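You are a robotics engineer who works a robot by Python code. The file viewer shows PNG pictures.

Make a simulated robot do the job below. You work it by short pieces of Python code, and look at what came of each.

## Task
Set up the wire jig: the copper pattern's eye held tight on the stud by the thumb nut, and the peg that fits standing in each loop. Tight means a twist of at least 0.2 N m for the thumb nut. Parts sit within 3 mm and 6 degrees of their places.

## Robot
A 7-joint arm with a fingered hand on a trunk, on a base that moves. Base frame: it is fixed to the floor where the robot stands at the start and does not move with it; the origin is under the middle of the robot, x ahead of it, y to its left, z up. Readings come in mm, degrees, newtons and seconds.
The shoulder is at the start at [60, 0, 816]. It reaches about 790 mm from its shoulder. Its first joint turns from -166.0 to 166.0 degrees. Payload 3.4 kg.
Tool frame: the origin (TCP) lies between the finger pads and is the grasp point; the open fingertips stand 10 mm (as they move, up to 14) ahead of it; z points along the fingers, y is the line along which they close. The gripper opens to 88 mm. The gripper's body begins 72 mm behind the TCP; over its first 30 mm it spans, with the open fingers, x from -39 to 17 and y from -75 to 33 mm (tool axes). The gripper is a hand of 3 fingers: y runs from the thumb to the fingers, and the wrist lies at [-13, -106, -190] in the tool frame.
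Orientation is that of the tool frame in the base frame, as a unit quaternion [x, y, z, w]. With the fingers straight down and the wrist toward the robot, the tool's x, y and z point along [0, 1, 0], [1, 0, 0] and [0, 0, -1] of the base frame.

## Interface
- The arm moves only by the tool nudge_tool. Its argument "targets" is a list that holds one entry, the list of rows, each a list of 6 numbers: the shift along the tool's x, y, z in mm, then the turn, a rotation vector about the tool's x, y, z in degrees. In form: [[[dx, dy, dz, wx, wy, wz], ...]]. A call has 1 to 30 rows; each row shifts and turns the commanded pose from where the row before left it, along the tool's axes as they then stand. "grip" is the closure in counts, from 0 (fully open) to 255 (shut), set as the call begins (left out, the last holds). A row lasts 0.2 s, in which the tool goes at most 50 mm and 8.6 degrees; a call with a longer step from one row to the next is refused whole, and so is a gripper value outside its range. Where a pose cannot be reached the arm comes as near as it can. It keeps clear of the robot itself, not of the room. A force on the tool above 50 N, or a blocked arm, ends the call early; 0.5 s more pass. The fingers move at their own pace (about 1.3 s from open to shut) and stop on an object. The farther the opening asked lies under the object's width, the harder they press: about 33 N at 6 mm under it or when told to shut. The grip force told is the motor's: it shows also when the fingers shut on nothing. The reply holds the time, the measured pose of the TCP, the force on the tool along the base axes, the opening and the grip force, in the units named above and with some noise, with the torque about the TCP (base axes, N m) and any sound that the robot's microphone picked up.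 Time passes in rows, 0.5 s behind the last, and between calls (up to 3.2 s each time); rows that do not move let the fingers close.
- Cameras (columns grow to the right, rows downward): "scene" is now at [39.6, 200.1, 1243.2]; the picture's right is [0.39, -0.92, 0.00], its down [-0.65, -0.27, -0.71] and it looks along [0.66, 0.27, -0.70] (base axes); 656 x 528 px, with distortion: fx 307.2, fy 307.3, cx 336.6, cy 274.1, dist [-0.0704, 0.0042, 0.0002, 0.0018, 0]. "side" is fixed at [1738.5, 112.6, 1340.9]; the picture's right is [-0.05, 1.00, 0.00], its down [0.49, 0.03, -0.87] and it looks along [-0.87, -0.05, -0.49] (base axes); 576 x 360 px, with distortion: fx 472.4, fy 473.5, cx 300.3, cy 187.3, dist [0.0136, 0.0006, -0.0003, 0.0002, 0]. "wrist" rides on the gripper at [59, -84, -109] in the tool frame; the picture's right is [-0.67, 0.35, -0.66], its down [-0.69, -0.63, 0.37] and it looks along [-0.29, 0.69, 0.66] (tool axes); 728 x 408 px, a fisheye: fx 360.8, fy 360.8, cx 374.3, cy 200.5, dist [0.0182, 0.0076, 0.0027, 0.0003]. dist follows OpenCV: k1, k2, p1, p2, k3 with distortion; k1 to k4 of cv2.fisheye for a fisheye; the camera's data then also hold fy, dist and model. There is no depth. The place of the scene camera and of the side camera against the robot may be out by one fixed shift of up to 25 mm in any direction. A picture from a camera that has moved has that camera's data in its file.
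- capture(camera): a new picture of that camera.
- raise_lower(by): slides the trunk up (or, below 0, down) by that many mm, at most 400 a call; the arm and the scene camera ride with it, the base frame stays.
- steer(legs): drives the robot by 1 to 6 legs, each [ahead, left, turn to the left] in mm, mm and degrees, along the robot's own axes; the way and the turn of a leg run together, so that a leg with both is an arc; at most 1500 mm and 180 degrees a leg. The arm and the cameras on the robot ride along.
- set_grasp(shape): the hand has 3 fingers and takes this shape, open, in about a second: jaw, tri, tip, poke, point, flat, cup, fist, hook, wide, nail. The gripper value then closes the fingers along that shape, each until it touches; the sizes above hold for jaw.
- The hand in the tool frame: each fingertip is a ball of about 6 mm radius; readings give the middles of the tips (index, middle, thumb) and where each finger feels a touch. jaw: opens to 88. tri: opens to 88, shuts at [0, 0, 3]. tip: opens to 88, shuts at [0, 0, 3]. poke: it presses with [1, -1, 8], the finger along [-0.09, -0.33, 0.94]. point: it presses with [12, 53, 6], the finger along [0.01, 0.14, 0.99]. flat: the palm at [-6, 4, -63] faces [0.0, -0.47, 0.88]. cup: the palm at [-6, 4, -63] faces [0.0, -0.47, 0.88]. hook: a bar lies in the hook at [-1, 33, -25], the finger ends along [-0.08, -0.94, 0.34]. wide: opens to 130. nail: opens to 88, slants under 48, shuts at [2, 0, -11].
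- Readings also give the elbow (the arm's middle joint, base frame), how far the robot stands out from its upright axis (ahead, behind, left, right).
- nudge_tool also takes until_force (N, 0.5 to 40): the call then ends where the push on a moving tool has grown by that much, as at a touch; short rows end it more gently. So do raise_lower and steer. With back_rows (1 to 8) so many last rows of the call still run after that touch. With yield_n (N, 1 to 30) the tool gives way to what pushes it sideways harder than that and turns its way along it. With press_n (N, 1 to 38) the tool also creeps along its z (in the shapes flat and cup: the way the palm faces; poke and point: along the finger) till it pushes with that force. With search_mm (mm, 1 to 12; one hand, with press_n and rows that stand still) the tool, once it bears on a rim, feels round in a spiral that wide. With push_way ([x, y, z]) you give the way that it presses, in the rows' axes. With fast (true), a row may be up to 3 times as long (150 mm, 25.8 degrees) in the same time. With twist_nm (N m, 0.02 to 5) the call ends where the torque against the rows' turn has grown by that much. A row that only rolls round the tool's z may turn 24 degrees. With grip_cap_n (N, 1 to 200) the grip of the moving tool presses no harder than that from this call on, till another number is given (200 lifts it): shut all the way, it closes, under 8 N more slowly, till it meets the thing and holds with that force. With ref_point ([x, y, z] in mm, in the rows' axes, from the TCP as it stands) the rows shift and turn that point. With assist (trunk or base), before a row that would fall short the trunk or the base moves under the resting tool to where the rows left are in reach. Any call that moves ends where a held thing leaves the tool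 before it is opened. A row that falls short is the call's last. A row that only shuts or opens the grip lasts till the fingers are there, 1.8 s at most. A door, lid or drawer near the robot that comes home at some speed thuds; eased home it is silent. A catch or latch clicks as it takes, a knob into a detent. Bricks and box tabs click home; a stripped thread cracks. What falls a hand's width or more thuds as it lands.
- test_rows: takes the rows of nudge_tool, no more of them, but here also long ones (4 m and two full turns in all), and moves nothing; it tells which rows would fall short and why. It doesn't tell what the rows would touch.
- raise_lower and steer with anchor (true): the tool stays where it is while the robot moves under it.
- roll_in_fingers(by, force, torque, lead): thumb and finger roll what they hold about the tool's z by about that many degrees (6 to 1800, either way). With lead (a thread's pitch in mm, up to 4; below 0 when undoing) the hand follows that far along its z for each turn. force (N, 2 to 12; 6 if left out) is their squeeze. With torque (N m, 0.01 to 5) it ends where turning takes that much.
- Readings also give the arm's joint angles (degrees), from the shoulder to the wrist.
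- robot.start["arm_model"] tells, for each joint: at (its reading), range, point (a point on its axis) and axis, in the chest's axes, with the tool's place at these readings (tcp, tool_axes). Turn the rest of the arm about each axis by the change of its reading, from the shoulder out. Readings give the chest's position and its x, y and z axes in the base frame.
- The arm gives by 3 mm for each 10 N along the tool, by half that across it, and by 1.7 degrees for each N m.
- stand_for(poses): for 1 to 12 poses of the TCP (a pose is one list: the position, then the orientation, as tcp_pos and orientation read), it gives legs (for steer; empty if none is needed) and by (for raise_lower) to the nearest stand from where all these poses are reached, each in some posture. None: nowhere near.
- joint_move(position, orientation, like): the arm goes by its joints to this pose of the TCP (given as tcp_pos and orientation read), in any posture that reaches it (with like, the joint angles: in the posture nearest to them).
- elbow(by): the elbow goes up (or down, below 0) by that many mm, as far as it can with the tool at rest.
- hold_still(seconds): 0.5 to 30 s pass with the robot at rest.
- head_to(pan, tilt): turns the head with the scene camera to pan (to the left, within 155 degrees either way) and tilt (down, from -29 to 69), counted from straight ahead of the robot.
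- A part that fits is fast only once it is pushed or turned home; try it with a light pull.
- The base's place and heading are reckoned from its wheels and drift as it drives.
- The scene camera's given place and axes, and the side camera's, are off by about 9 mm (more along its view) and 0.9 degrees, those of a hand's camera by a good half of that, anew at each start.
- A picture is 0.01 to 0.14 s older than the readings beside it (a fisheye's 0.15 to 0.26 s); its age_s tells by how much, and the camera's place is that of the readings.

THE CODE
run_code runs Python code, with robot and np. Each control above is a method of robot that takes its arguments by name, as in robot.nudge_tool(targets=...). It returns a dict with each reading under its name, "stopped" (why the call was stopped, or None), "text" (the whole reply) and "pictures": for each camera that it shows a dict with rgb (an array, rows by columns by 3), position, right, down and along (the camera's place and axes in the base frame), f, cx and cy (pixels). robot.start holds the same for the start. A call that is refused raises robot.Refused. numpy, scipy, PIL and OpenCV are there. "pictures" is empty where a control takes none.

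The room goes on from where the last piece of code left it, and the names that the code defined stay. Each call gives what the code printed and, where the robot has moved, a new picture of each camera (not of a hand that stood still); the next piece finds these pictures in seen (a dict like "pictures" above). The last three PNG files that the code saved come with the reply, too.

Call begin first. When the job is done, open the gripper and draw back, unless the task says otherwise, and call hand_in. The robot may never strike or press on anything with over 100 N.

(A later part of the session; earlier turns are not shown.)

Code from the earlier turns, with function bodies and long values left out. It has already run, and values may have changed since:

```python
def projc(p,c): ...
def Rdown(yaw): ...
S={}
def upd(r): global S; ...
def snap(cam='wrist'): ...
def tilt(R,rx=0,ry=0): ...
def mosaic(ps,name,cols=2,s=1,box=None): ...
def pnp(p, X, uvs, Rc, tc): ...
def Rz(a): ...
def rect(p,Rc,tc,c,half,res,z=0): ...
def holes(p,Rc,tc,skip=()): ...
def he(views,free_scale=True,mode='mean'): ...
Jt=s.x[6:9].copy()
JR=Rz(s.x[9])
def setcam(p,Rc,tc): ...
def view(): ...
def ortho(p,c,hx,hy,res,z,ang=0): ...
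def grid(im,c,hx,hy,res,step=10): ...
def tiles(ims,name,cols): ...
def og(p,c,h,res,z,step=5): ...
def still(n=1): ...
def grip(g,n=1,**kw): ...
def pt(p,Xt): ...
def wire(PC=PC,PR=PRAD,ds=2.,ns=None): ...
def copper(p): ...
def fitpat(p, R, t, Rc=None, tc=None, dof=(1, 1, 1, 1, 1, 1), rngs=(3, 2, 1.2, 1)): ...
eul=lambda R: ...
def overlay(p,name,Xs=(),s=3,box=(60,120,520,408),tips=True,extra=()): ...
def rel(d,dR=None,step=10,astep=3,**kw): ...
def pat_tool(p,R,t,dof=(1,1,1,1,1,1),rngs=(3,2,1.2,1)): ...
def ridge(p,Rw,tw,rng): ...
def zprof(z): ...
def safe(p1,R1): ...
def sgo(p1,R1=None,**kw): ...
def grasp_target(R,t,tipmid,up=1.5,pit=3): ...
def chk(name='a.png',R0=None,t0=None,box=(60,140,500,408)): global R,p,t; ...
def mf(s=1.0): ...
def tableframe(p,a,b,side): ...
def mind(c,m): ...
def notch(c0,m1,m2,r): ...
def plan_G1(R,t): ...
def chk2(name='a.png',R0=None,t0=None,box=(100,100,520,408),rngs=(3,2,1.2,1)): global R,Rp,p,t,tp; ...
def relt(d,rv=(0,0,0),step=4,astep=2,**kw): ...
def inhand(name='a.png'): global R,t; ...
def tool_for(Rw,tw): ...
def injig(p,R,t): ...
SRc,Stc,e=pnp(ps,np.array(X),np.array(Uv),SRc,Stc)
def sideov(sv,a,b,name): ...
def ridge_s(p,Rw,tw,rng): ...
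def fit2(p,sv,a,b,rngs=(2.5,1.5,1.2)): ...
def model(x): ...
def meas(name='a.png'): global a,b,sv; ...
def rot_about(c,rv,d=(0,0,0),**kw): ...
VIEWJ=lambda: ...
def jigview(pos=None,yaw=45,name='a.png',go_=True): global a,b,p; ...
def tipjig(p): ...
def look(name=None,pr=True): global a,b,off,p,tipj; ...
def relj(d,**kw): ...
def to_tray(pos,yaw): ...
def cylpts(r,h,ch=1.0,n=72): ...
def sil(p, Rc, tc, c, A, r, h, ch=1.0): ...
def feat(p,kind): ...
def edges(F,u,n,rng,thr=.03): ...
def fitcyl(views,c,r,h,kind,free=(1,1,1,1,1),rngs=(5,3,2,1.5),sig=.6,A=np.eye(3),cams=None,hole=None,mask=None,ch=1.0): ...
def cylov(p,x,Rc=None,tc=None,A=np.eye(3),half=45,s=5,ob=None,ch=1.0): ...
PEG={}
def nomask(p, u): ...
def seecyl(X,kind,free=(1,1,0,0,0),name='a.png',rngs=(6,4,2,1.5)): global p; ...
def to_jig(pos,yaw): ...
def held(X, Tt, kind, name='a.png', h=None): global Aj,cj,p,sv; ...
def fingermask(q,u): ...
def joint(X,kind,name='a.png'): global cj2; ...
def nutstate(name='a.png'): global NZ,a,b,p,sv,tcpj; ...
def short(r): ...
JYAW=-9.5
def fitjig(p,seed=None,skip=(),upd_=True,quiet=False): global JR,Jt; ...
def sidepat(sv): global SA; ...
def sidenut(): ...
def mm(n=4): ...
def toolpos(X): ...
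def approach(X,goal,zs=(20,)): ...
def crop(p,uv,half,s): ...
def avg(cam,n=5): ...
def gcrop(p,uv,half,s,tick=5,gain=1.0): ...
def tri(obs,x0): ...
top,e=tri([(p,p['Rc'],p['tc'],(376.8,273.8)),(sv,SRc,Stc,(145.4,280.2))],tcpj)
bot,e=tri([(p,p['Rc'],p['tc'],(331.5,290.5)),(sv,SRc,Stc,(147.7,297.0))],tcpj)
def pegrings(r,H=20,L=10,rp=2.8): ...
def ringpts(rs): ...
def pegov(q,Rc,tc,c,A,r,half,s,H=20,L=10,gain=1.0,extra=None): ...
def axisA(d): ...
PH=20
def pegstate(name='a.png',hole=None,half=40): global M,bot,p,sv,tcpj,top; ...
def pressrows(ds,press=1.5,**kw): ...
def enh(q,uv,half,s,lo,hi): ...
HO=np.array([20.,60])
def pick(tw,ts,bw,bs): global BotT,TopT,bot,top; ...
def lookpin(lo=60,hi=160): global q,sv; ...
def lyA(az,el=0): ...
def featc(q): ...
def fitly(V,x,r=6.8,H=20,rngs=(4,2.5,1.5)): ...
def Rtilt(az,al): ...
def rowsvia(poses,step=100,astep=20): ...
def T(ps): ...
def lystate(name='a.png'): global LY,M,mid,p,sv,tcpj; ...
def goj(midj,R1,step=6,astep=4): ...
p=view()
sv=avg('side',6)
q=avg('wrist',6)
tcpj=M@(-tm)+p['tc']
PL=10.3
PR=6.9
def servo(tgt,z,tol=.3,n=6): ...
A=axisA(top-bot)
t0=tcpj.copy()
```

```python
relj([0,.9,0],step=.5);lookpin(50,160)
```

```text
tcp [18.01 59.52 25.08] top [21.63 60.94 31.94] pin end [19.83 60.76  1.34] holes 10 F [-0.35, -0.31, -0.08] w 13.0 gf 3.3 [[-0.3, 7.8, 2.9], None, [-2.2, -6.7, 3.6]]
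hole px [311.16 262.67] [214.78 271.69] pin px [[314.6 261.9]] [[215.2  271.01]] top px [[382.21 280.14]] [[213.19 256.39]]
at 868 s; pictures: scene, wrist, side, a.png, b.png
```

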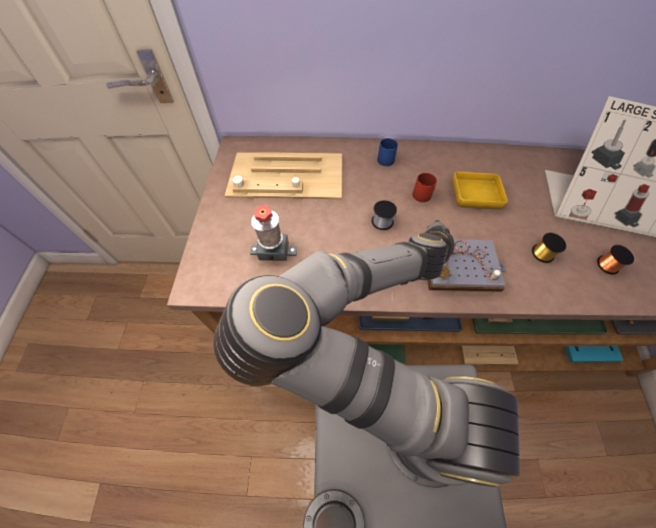

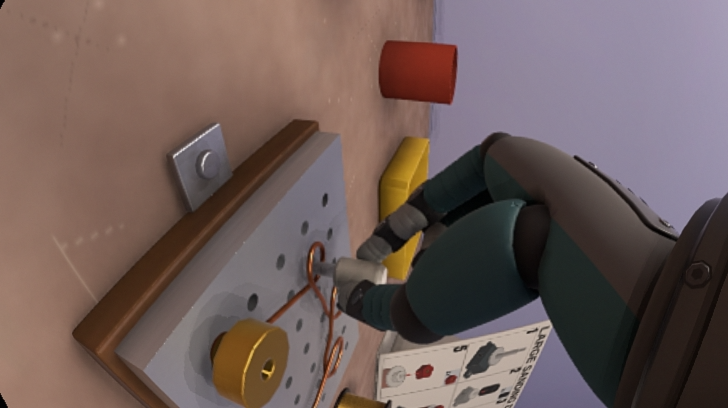

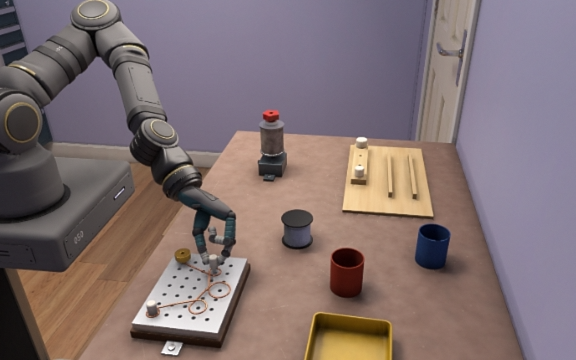

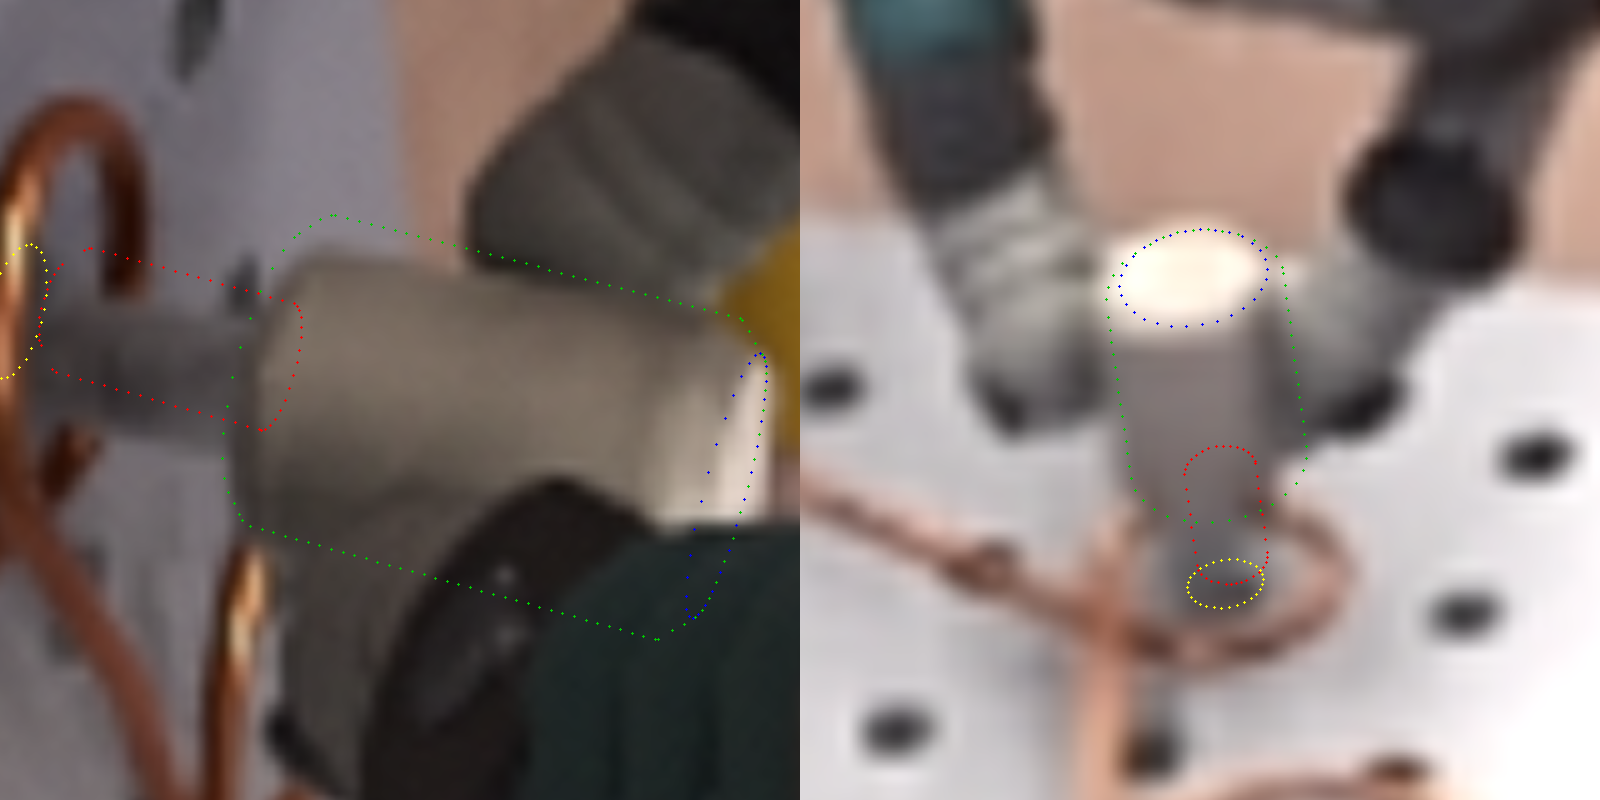

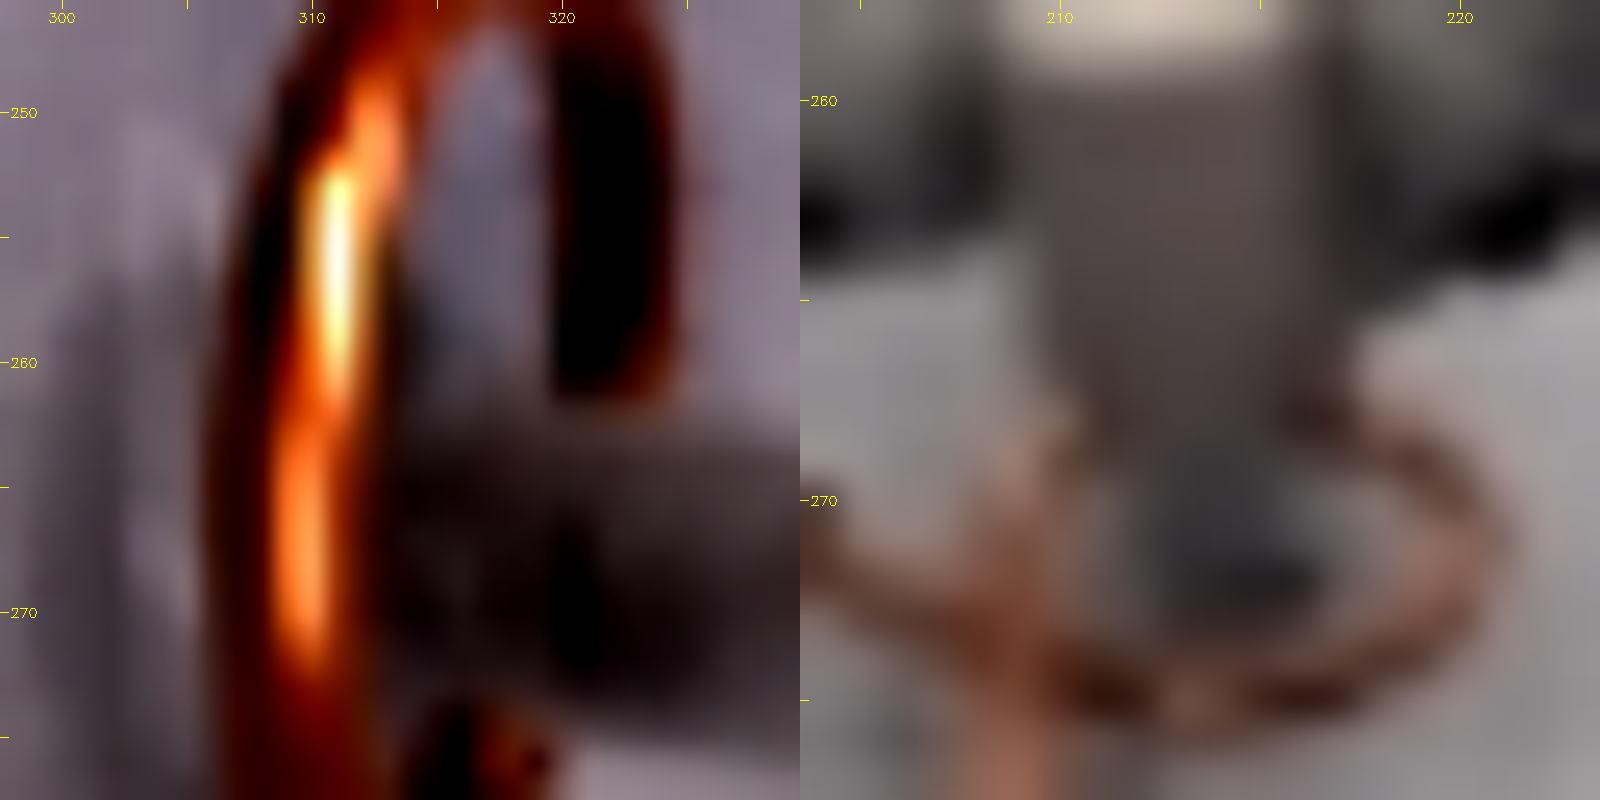

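```python
relj([0,0,1],step=.5)
grip(255,3,grip_cap_n=8);print(S['grip_width'],S['gripper_force']);lookpin(50,160)
```

```text
12.3 3.5
  tcp [17.3  59.67 25.89] top [20.92 61.1  32.76] pin end [19.1  60.93  2.16] holes 11 F [0.09, 0.04, 0.15] w 12.2 gf 4.0 [[-0.3, 6.4, 3.5], None, [0.2, -6.9, 2.8]]
hole px [309.56 263.7 ] [214.78 271.69] pin px [[314.6 261.9]] [[215.4  270.33]] top px [[382.21 280.14]] [[213.38 255.71]]
at 870 s; pictures: scene, wrist, side, a.png, b.png
```

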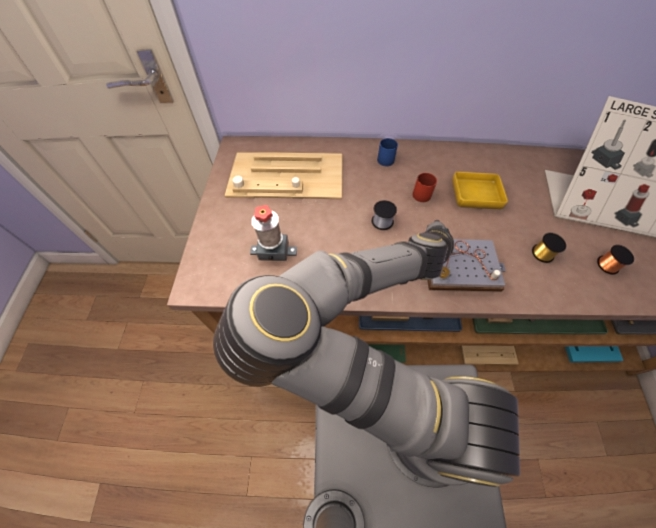

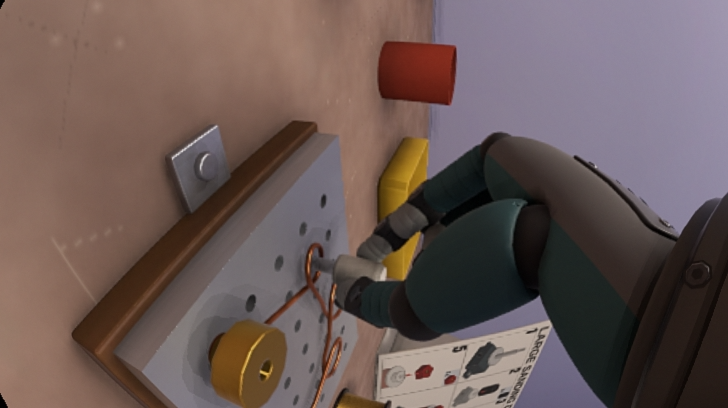

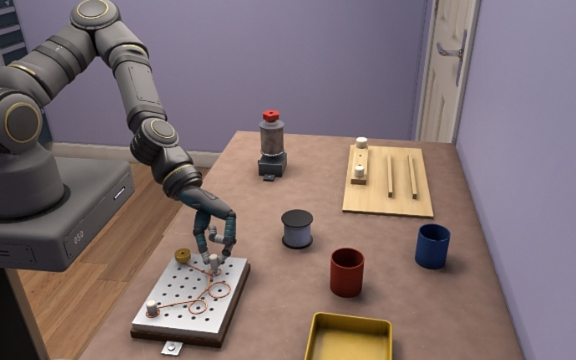

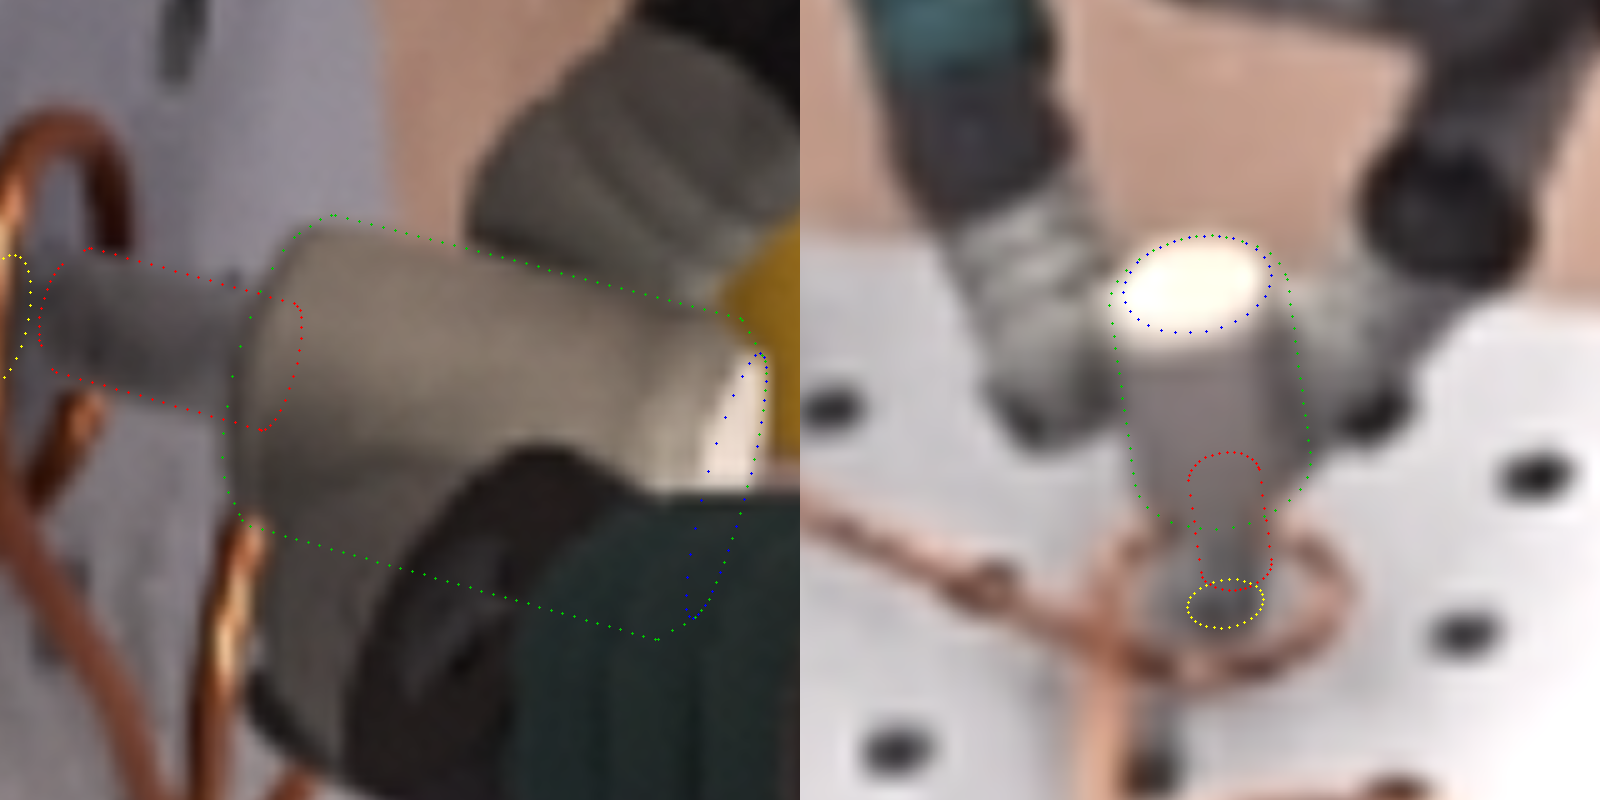

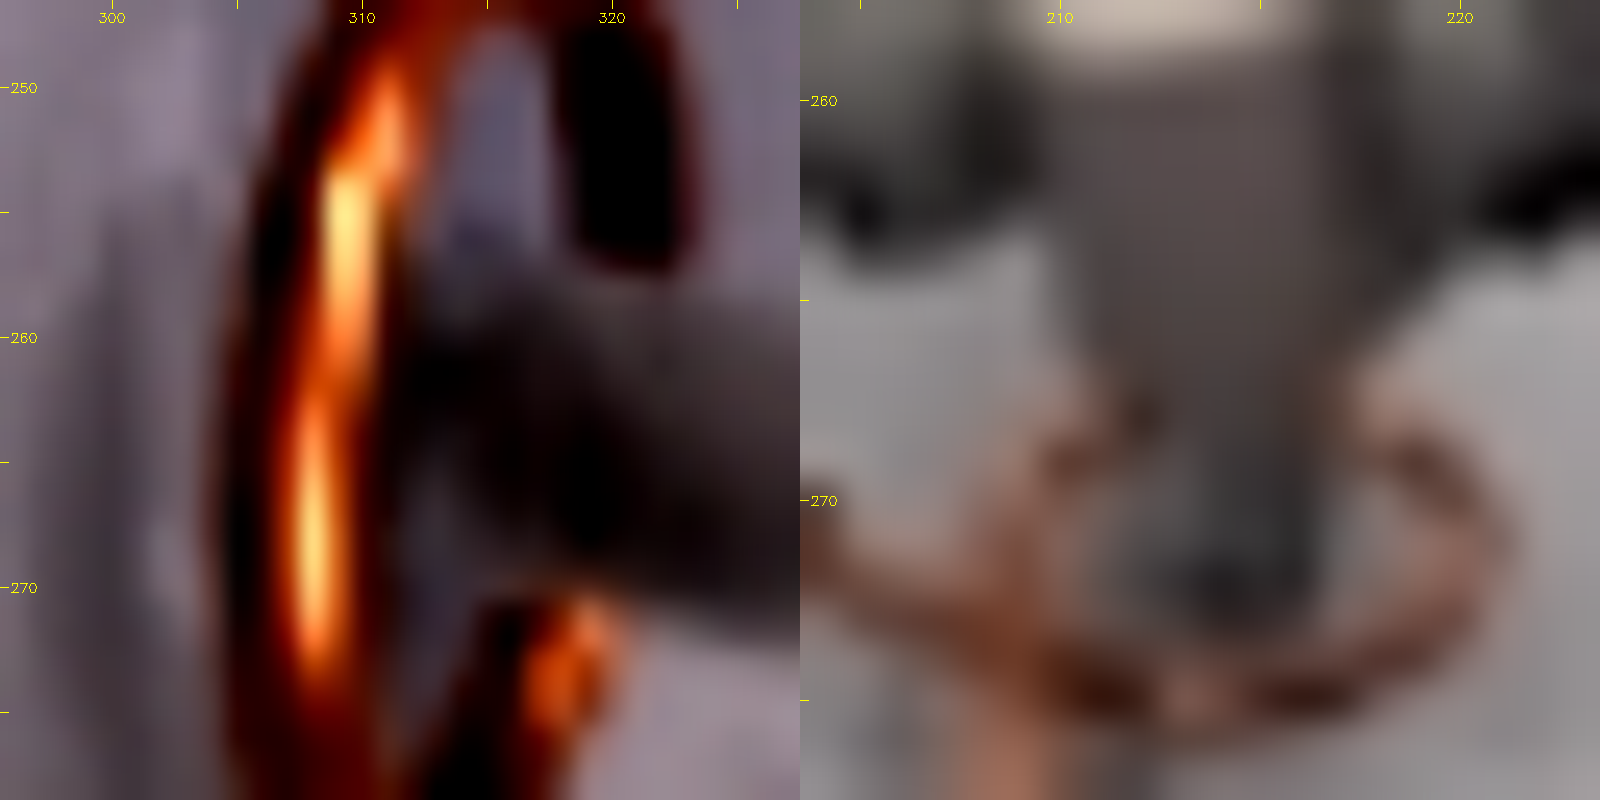

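```python
r=relj([.3,-.3,-4.5],step=.6,until_force=1.2);lookpin(50,160)
```

```text
tcp [18.12 59.31 22.3 ] top [21.74 60.73 29.17] pin end [19.94 60.58 -1.43] holes 11 F [-0.22, -0.11, -0.3] w 12.2 gf 3.7 [[-0.2, 6.8, 3.7], None, [-0.9, -7.1, 2.9]]
hole px [317.03 263.63] [214.78 271.69] pin px [[314.6 261.9]] [[215.23 272.4 ]] top px [[382.21 280.14]] [[213.2  257.84]]
at 872 s; pictures: scene, wrist, side, a.png, b.png
```

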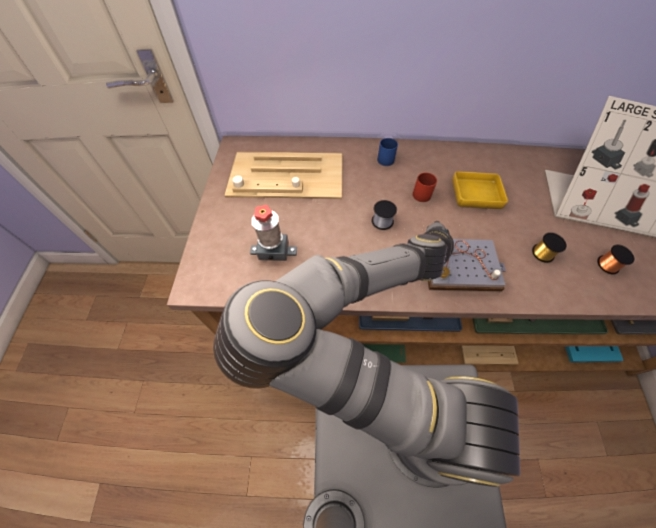

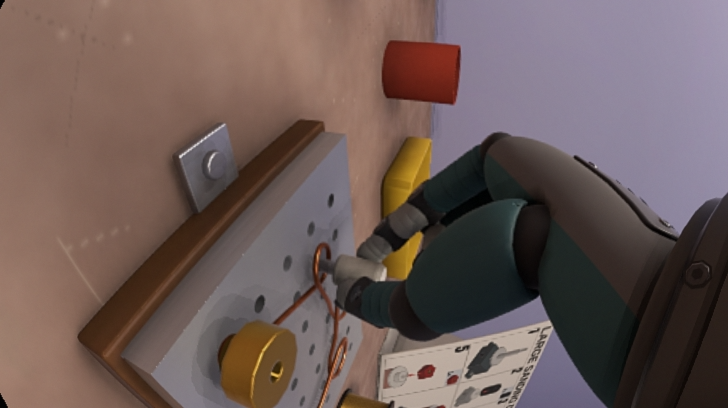

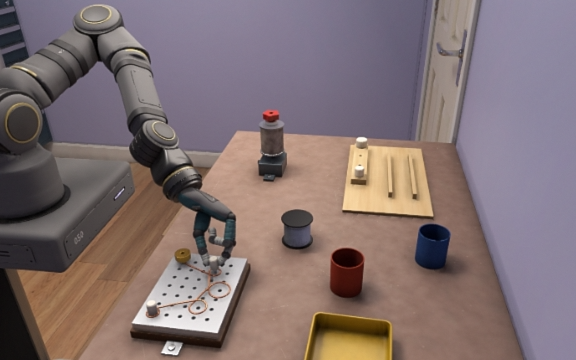

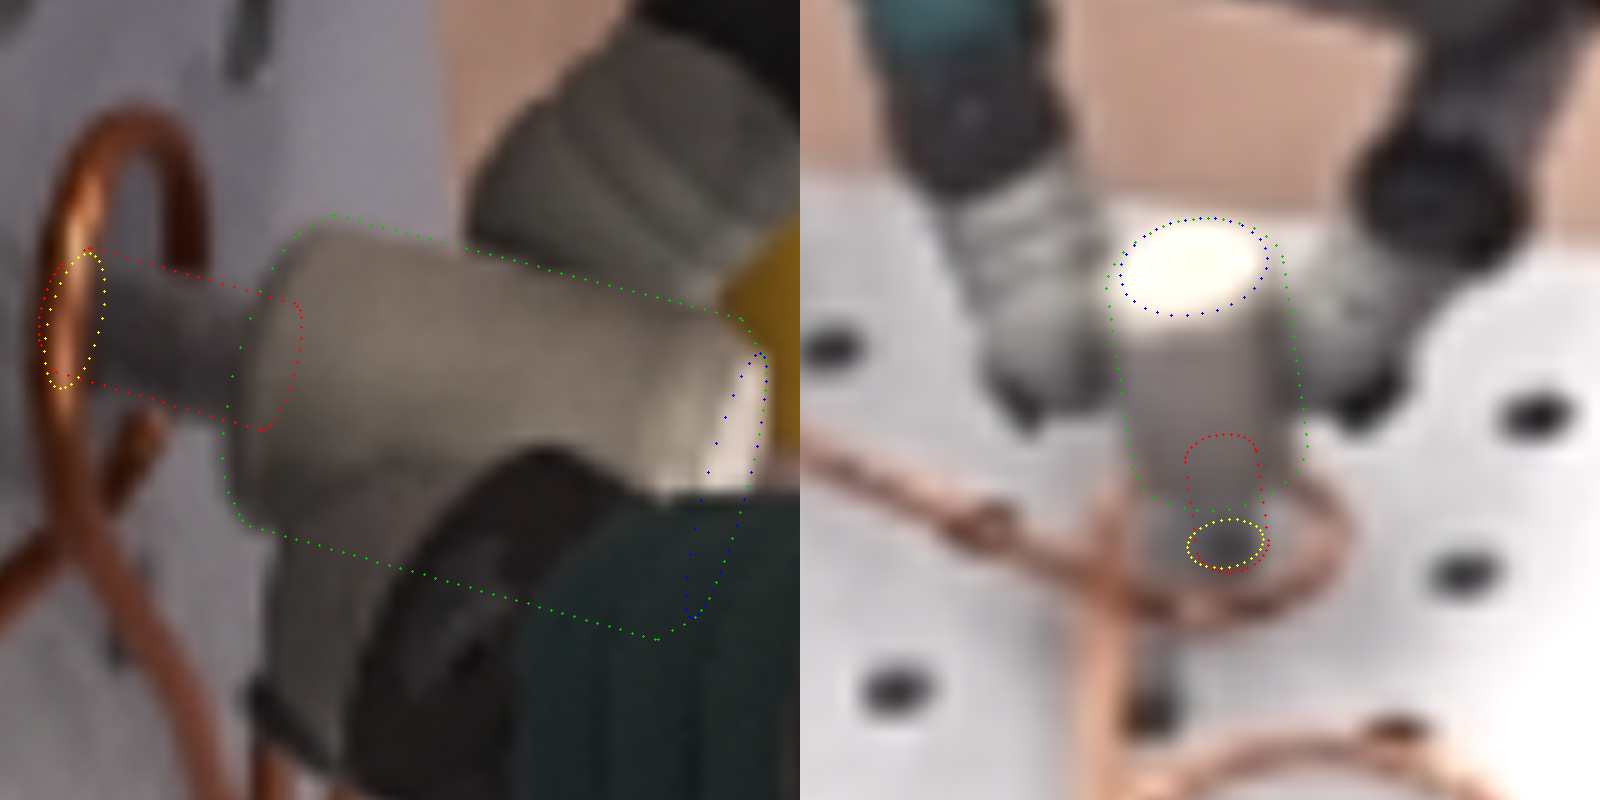

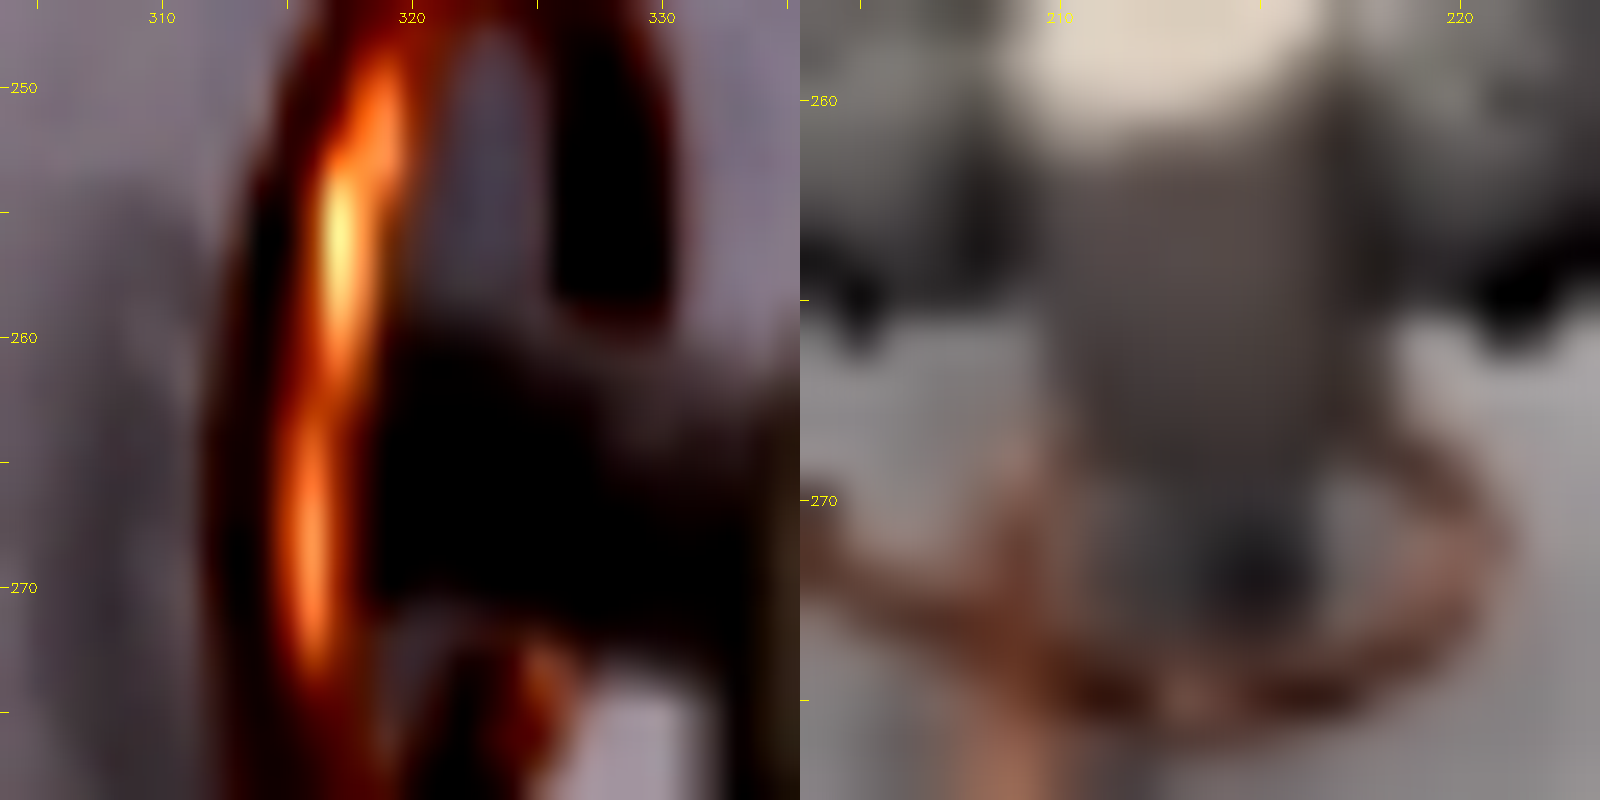

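```python
r=relj([-.7,-.3,-4],step=.7,until_force=2);pegstate(None)
if not r['stopped']:r=relj([0,0,-3],step=.7,until_force=2)
pegstate(hole=HO,half=50);print(S['joint angles'],S['elbow'])
```

```text
tcp [17.8  58.11 18.68] top [21.41 59.53 25.55] pin end [19.63 59.4  -5.05] holes 9 F [-0.06, -0.12, 0.22] w 9.1 gf 3.6 [[0.2, 6.5, 2.7], None, [0.4, -6.8, 2.3]]
  tcp [17.56 59.15 15.11] top [21.17 60.57 21.98] pin end [19.36 60.47 -8.62] holes 8 F [0.04, -0.14, 0.02] w 9.6 gf 3.7 [[0.4, 7.2, 2.9], None, [-1.7, -7.1, 3.9]]
[-77.5, 68.9, -76.2, 139.8, 144.9, 21.5, -124.3] [804.9, -342.1, 1132.4]
at 876 s; pictures: scene, wrist, side, a.png
```

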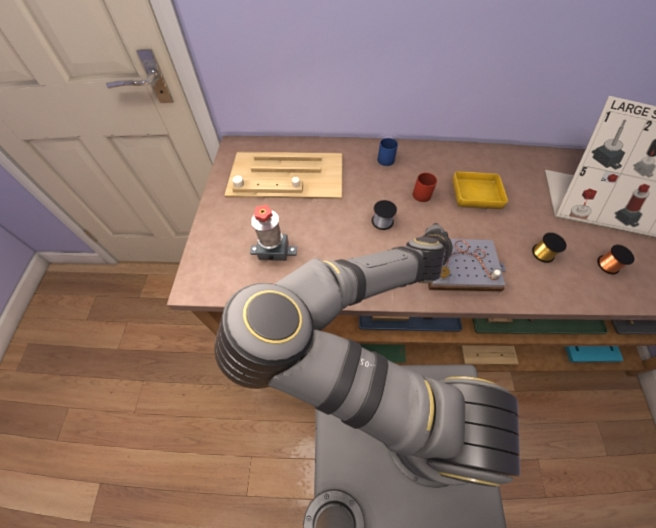

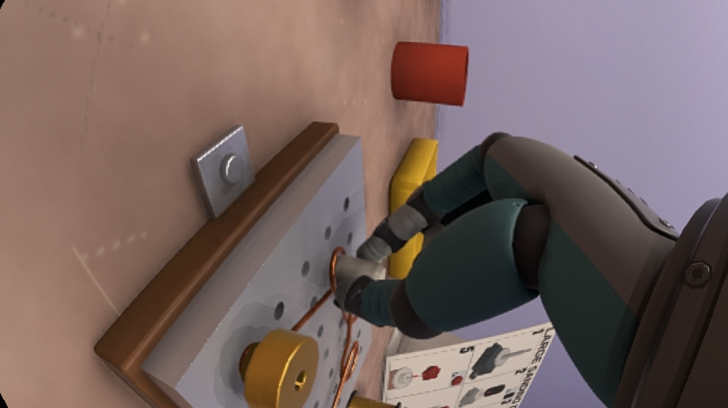

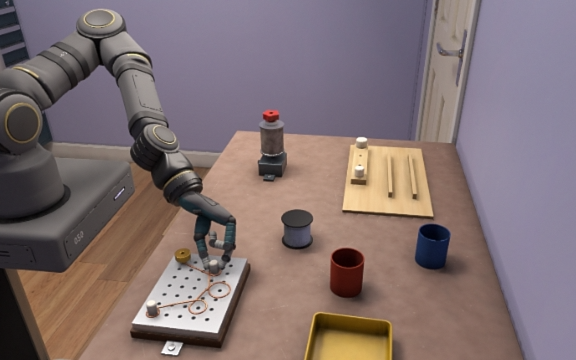

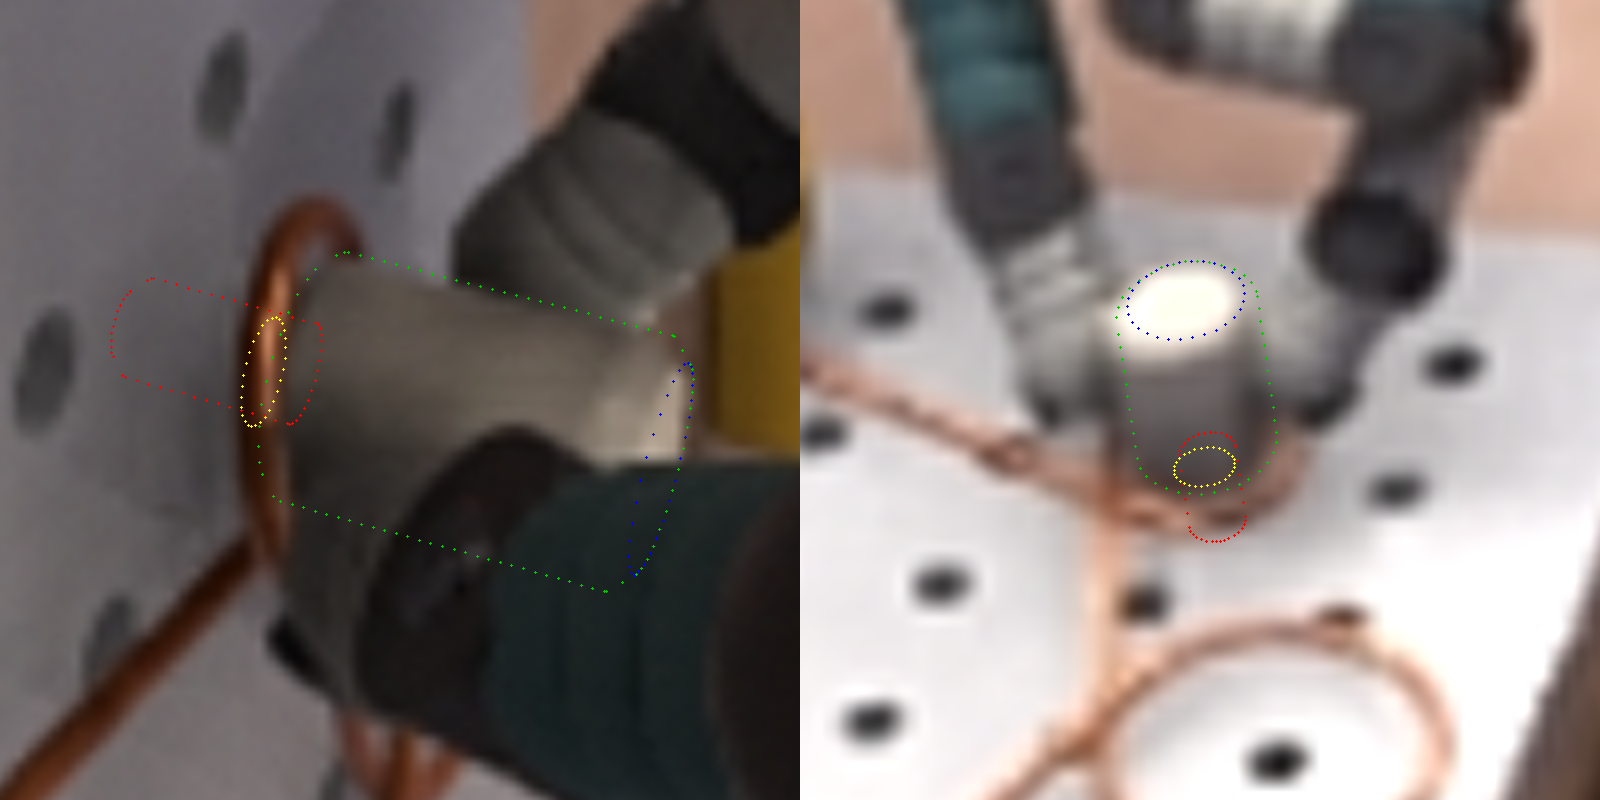

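```python
r=relj([-.3,0,-3.5],step=.6,until_force=2);pegstate(None)
grip(170,4);print(mf(.5),S['grip_width'])
relj([0,0,16],step=3);relj([0,0,24],step=6)
p=view();fitjig(p);sv=avg('side',4)
c=np.array([20,60,20.]);I=np.eye(3)
tiles([pegov(p,p['Rc'],p['tc'],c,I,PR,40,10,PH,PL,1.3),pegov(sv,SRc,Stc,c,I,PR,20,20,PH,PL,1.0)],'a.png',2);print(S['joint angles'],S['elbow'])
```

```text
STOPPED stopped in row 6: the force on the tool changed by as much as was asked; the commanded pose now lies on the row's line, as far along as the tool got
  tcp [17.23 58.73 12.45] top [20.84 60.13 19.33] pin end [ 19.05  60.02 -11.28] holes 6 F [0.27, -0.06, 0.35] w 10.9 gf 3.8 [[0.4, 7.1, 2.8], None, [-1.0, -5.7, 2.5]]
[-0.13 -0.33 -0.23] 29.1
  jig: holes 14 rms 0.1 at [1151.19 -153.25  846.04] [-0.13 -0.01 -9.85]
[-80.7, 59.5, -83.6, 140.7, 134.5, 16.9, -124.1] [816.7, -360.2, 1174.6]
at 884 s; pictures: scene, wrist, side, a.png
```

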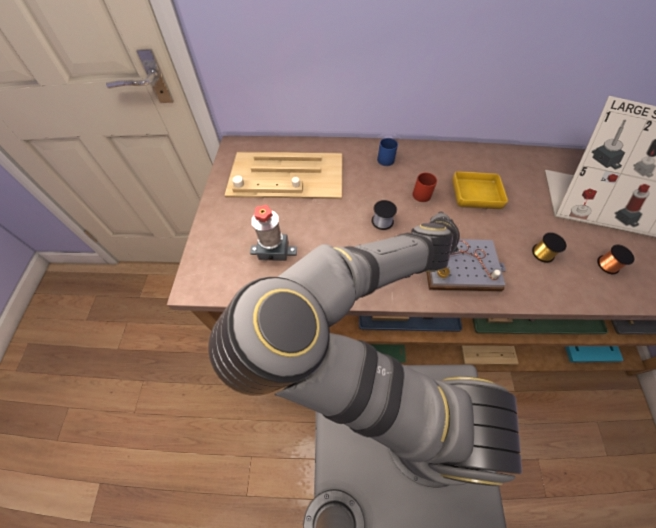

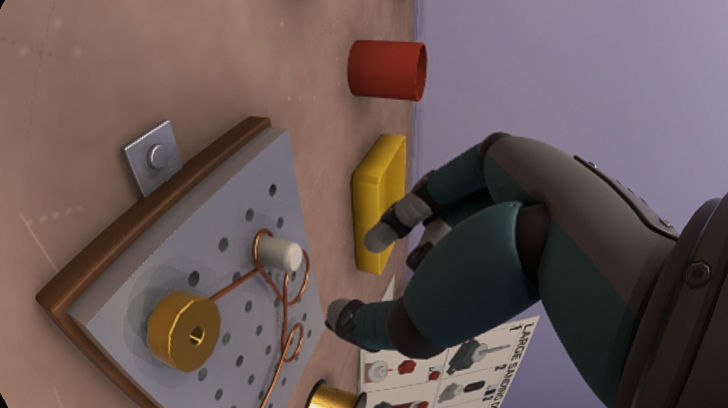

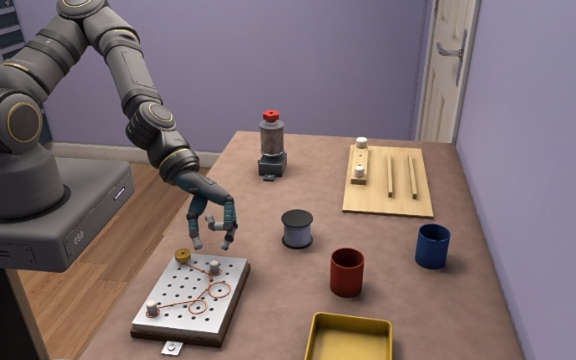

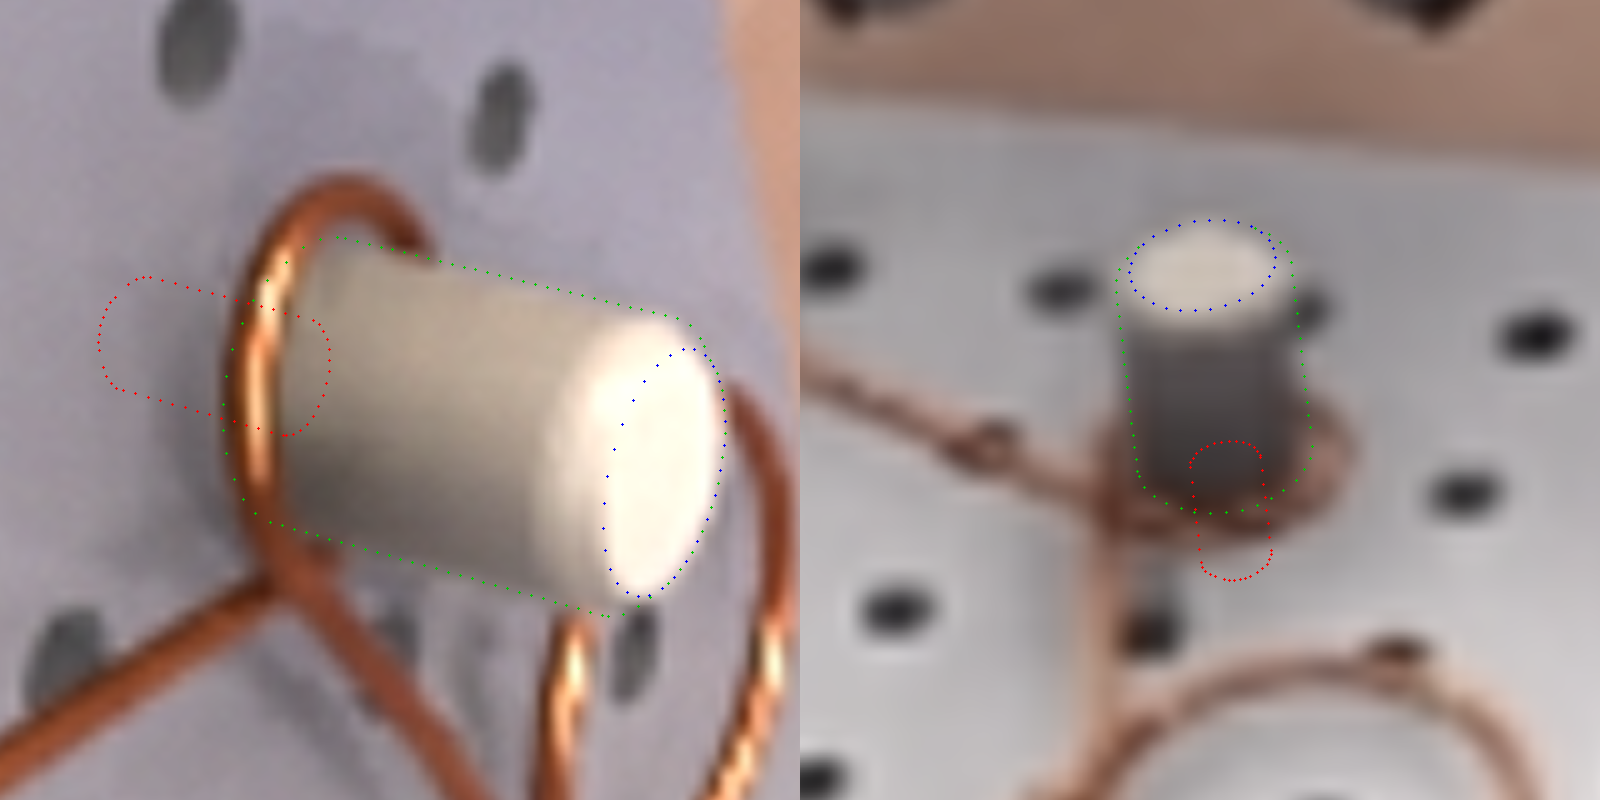

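```python
relj([10,0,60],step=12)
sgo(Jt+JR@[70,50,130],Rdown(JYAW+90),step=12);print(S['joint angles'],S['elbow'])
r=upd(robot.steer(legs=[[40,250,0]],anchor=True));print(r['stopped'],S['robot x, y, heading'],S['tcp_pos'],S['joint angles'],S['elbow'])
jigview([78,5,75],45)
r=upd(robot.set_grasp(shape='tri'));print(S['fingertips'],S['grip_width'])
for g in (120,160,190):grip(g,2);print(g,S['fingertips'],S['grip_width'])
```

```text
[-52.9, 18.3, -92.0, 122.7, 64.0, 42.2, -76.9] [990.4, -379.3, 1295.3]
None [775.3, -450.7, 81.6] [1234.7, -119.8, 975.7] [25.0, 47.4, -58.8, 77.6, 78.4, 75.4, -92.1] [919.7, -233.6, 1210.8]
  jig: holes 21 rms 0.1 at [1154.96 -156.61  846.12] [-0.04  0.07 -9.89]
  flat: yaw -0.46 n 125 0.09 offsets [[-0.23, 0.41], [0.25, 0.25], [0.41, -0.07], [0.24, -0.39], [-0.23, -0.55]] | free: [-0.23  0.55  0.82] [-0.17 -0.24 -0.52] 0.08
[[6.9, 47.4, 3.2], [-8.2, 44.1, 5.2], [-0.5, -49.1, 2.4]] 79.1
120 [[7.2, 29.2, 3.2], [-6.8, 30.3, 3.4], [-0.4, -29.3, 2.9]] 46.2
160 [[7.4, 22.0, 2.6], [-6.9, 22.0, 2.9], [-0.1, -22.7, 3.0]] 32.7
190 [[6.8, 15.8, 3.6], [-7.3, 16.5, 3.5], [0.1, -17.3, 2.8]] 19.1
at 902 s; pictures: scene, wrist, side, a.png
```

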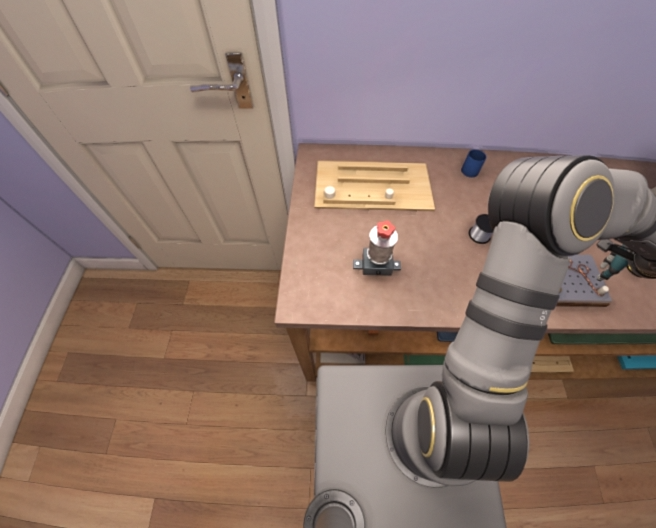

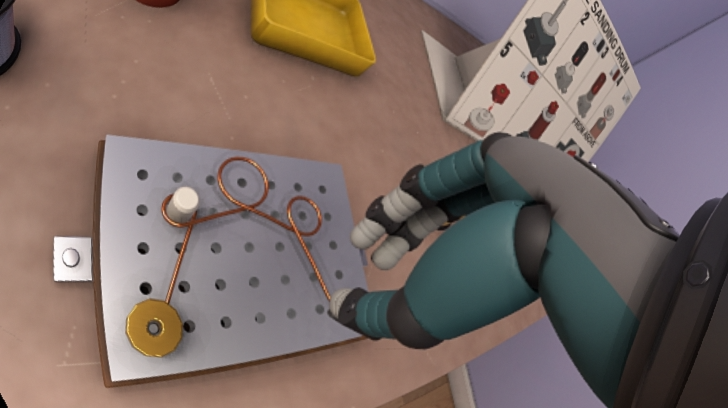

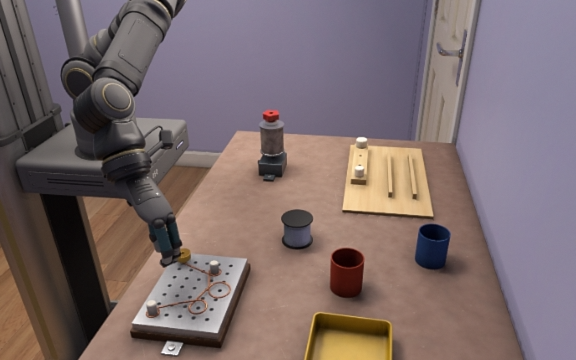

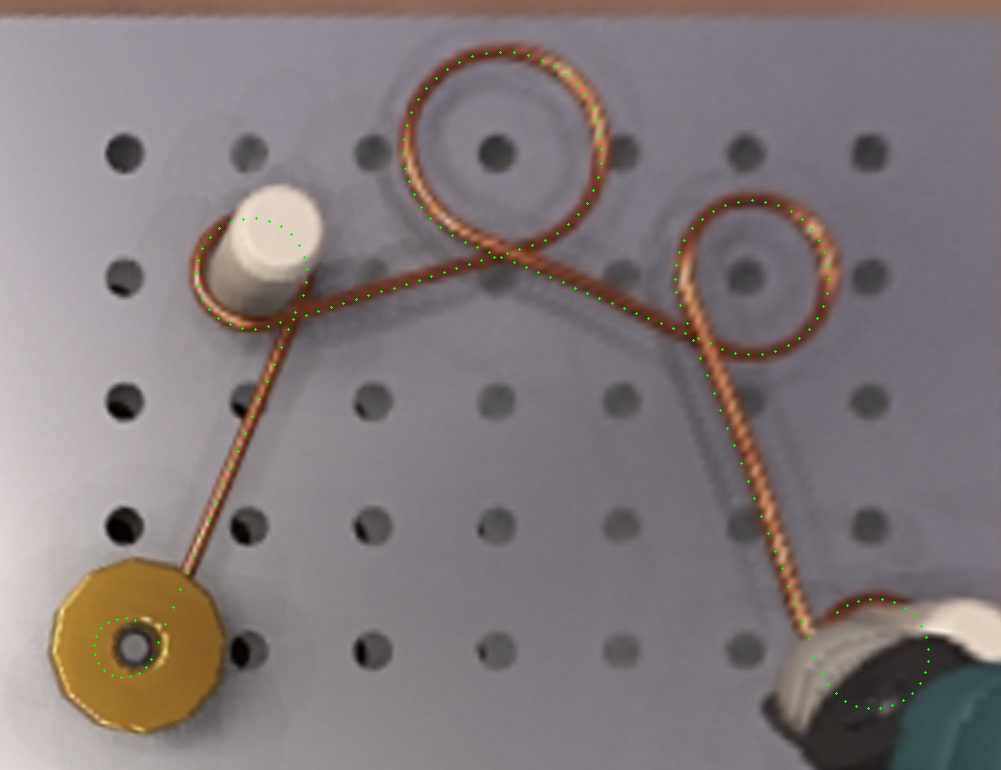

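```python
JYAW=-9.88;fitjig(p)
Jold=np.array([1151.5,-152.5,846]);PN={k:Jt+Rz(JYAW+9.5)@(np.r_[v[:2],862.5]-Jold) for k,v in PEG.items()};print(PN)
grip(140,2,grip_cap_n=7)
to_tray((PN['D'][0],PN['D'][1],905),80.2)
print(S['joint angles'],S['elbow'])
X=seecyl(np.r_[PN['D'][:2],862.5,10.4,19.7],'peg',name=None)
X=approach(X,(0,0,-4.5),zs=(20,6))
```

```text
jig: holes 21 rms 0.1 at [1154.96 -156.61  846.11] [-0.05  0.05 -9.88]
{'A': array([701.1 , 199.35, 862.52]), 'B': array([752.17, 190.26, 862.52]), 'C': array([803.36, 181.37, 862.52]), 'D': array([854.25, 172.63, 862.52])}
[-43.2, 57.1, -65.7, 86.9, 80.0, 41.4, -44.2] [682.9, -182.9, 1178.5]
  at [854.31 171.85 862.5   10.4   19.7 ] n 86 0.51 | top in tool [-0.68 -0.58 45.84] tips [[7.8, 24.7, 3.4], [0.5, -27.3, 3.2]] w 37.1 gf 0.0 touch None F [-0.28, 0.01, -0.12]
  at [854.58 173.57 862.5   10.4   19.7 ] n 84 0.48 | top in tool [-0.4   0.85 19.64] tips [[7.8, 24.7, 3.4], [0.5, -27.3, 3.2]] w 37.1 gf 0.1 touch None F [-0.09, -0.31, 0.23]
  at [853.9  173.41 862.5   10.4   19.7 ] n 93 0.49 | top in tool [ 0.67 -0.66  5.46] tips [[7.8, 24.7, 3.4], [0.5, -27.3, 3.2]] w 37.1 gf 0.1 touch None F [0.04, -0.36, 0.13]
  at [853.18 172.58 862.5   10.4   19.7 ] n 110 0.49 | top in tool [-0.37 -0.04 -4.33] tips [[7.8, 24.7, 3.4], [0.5, -27.3, 3.2]] w 37.1 gf 0.1 touch None F [-0.47, 0.08, 0.0]
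at 917 s; pictures: scene, wrist, side, a.png
```

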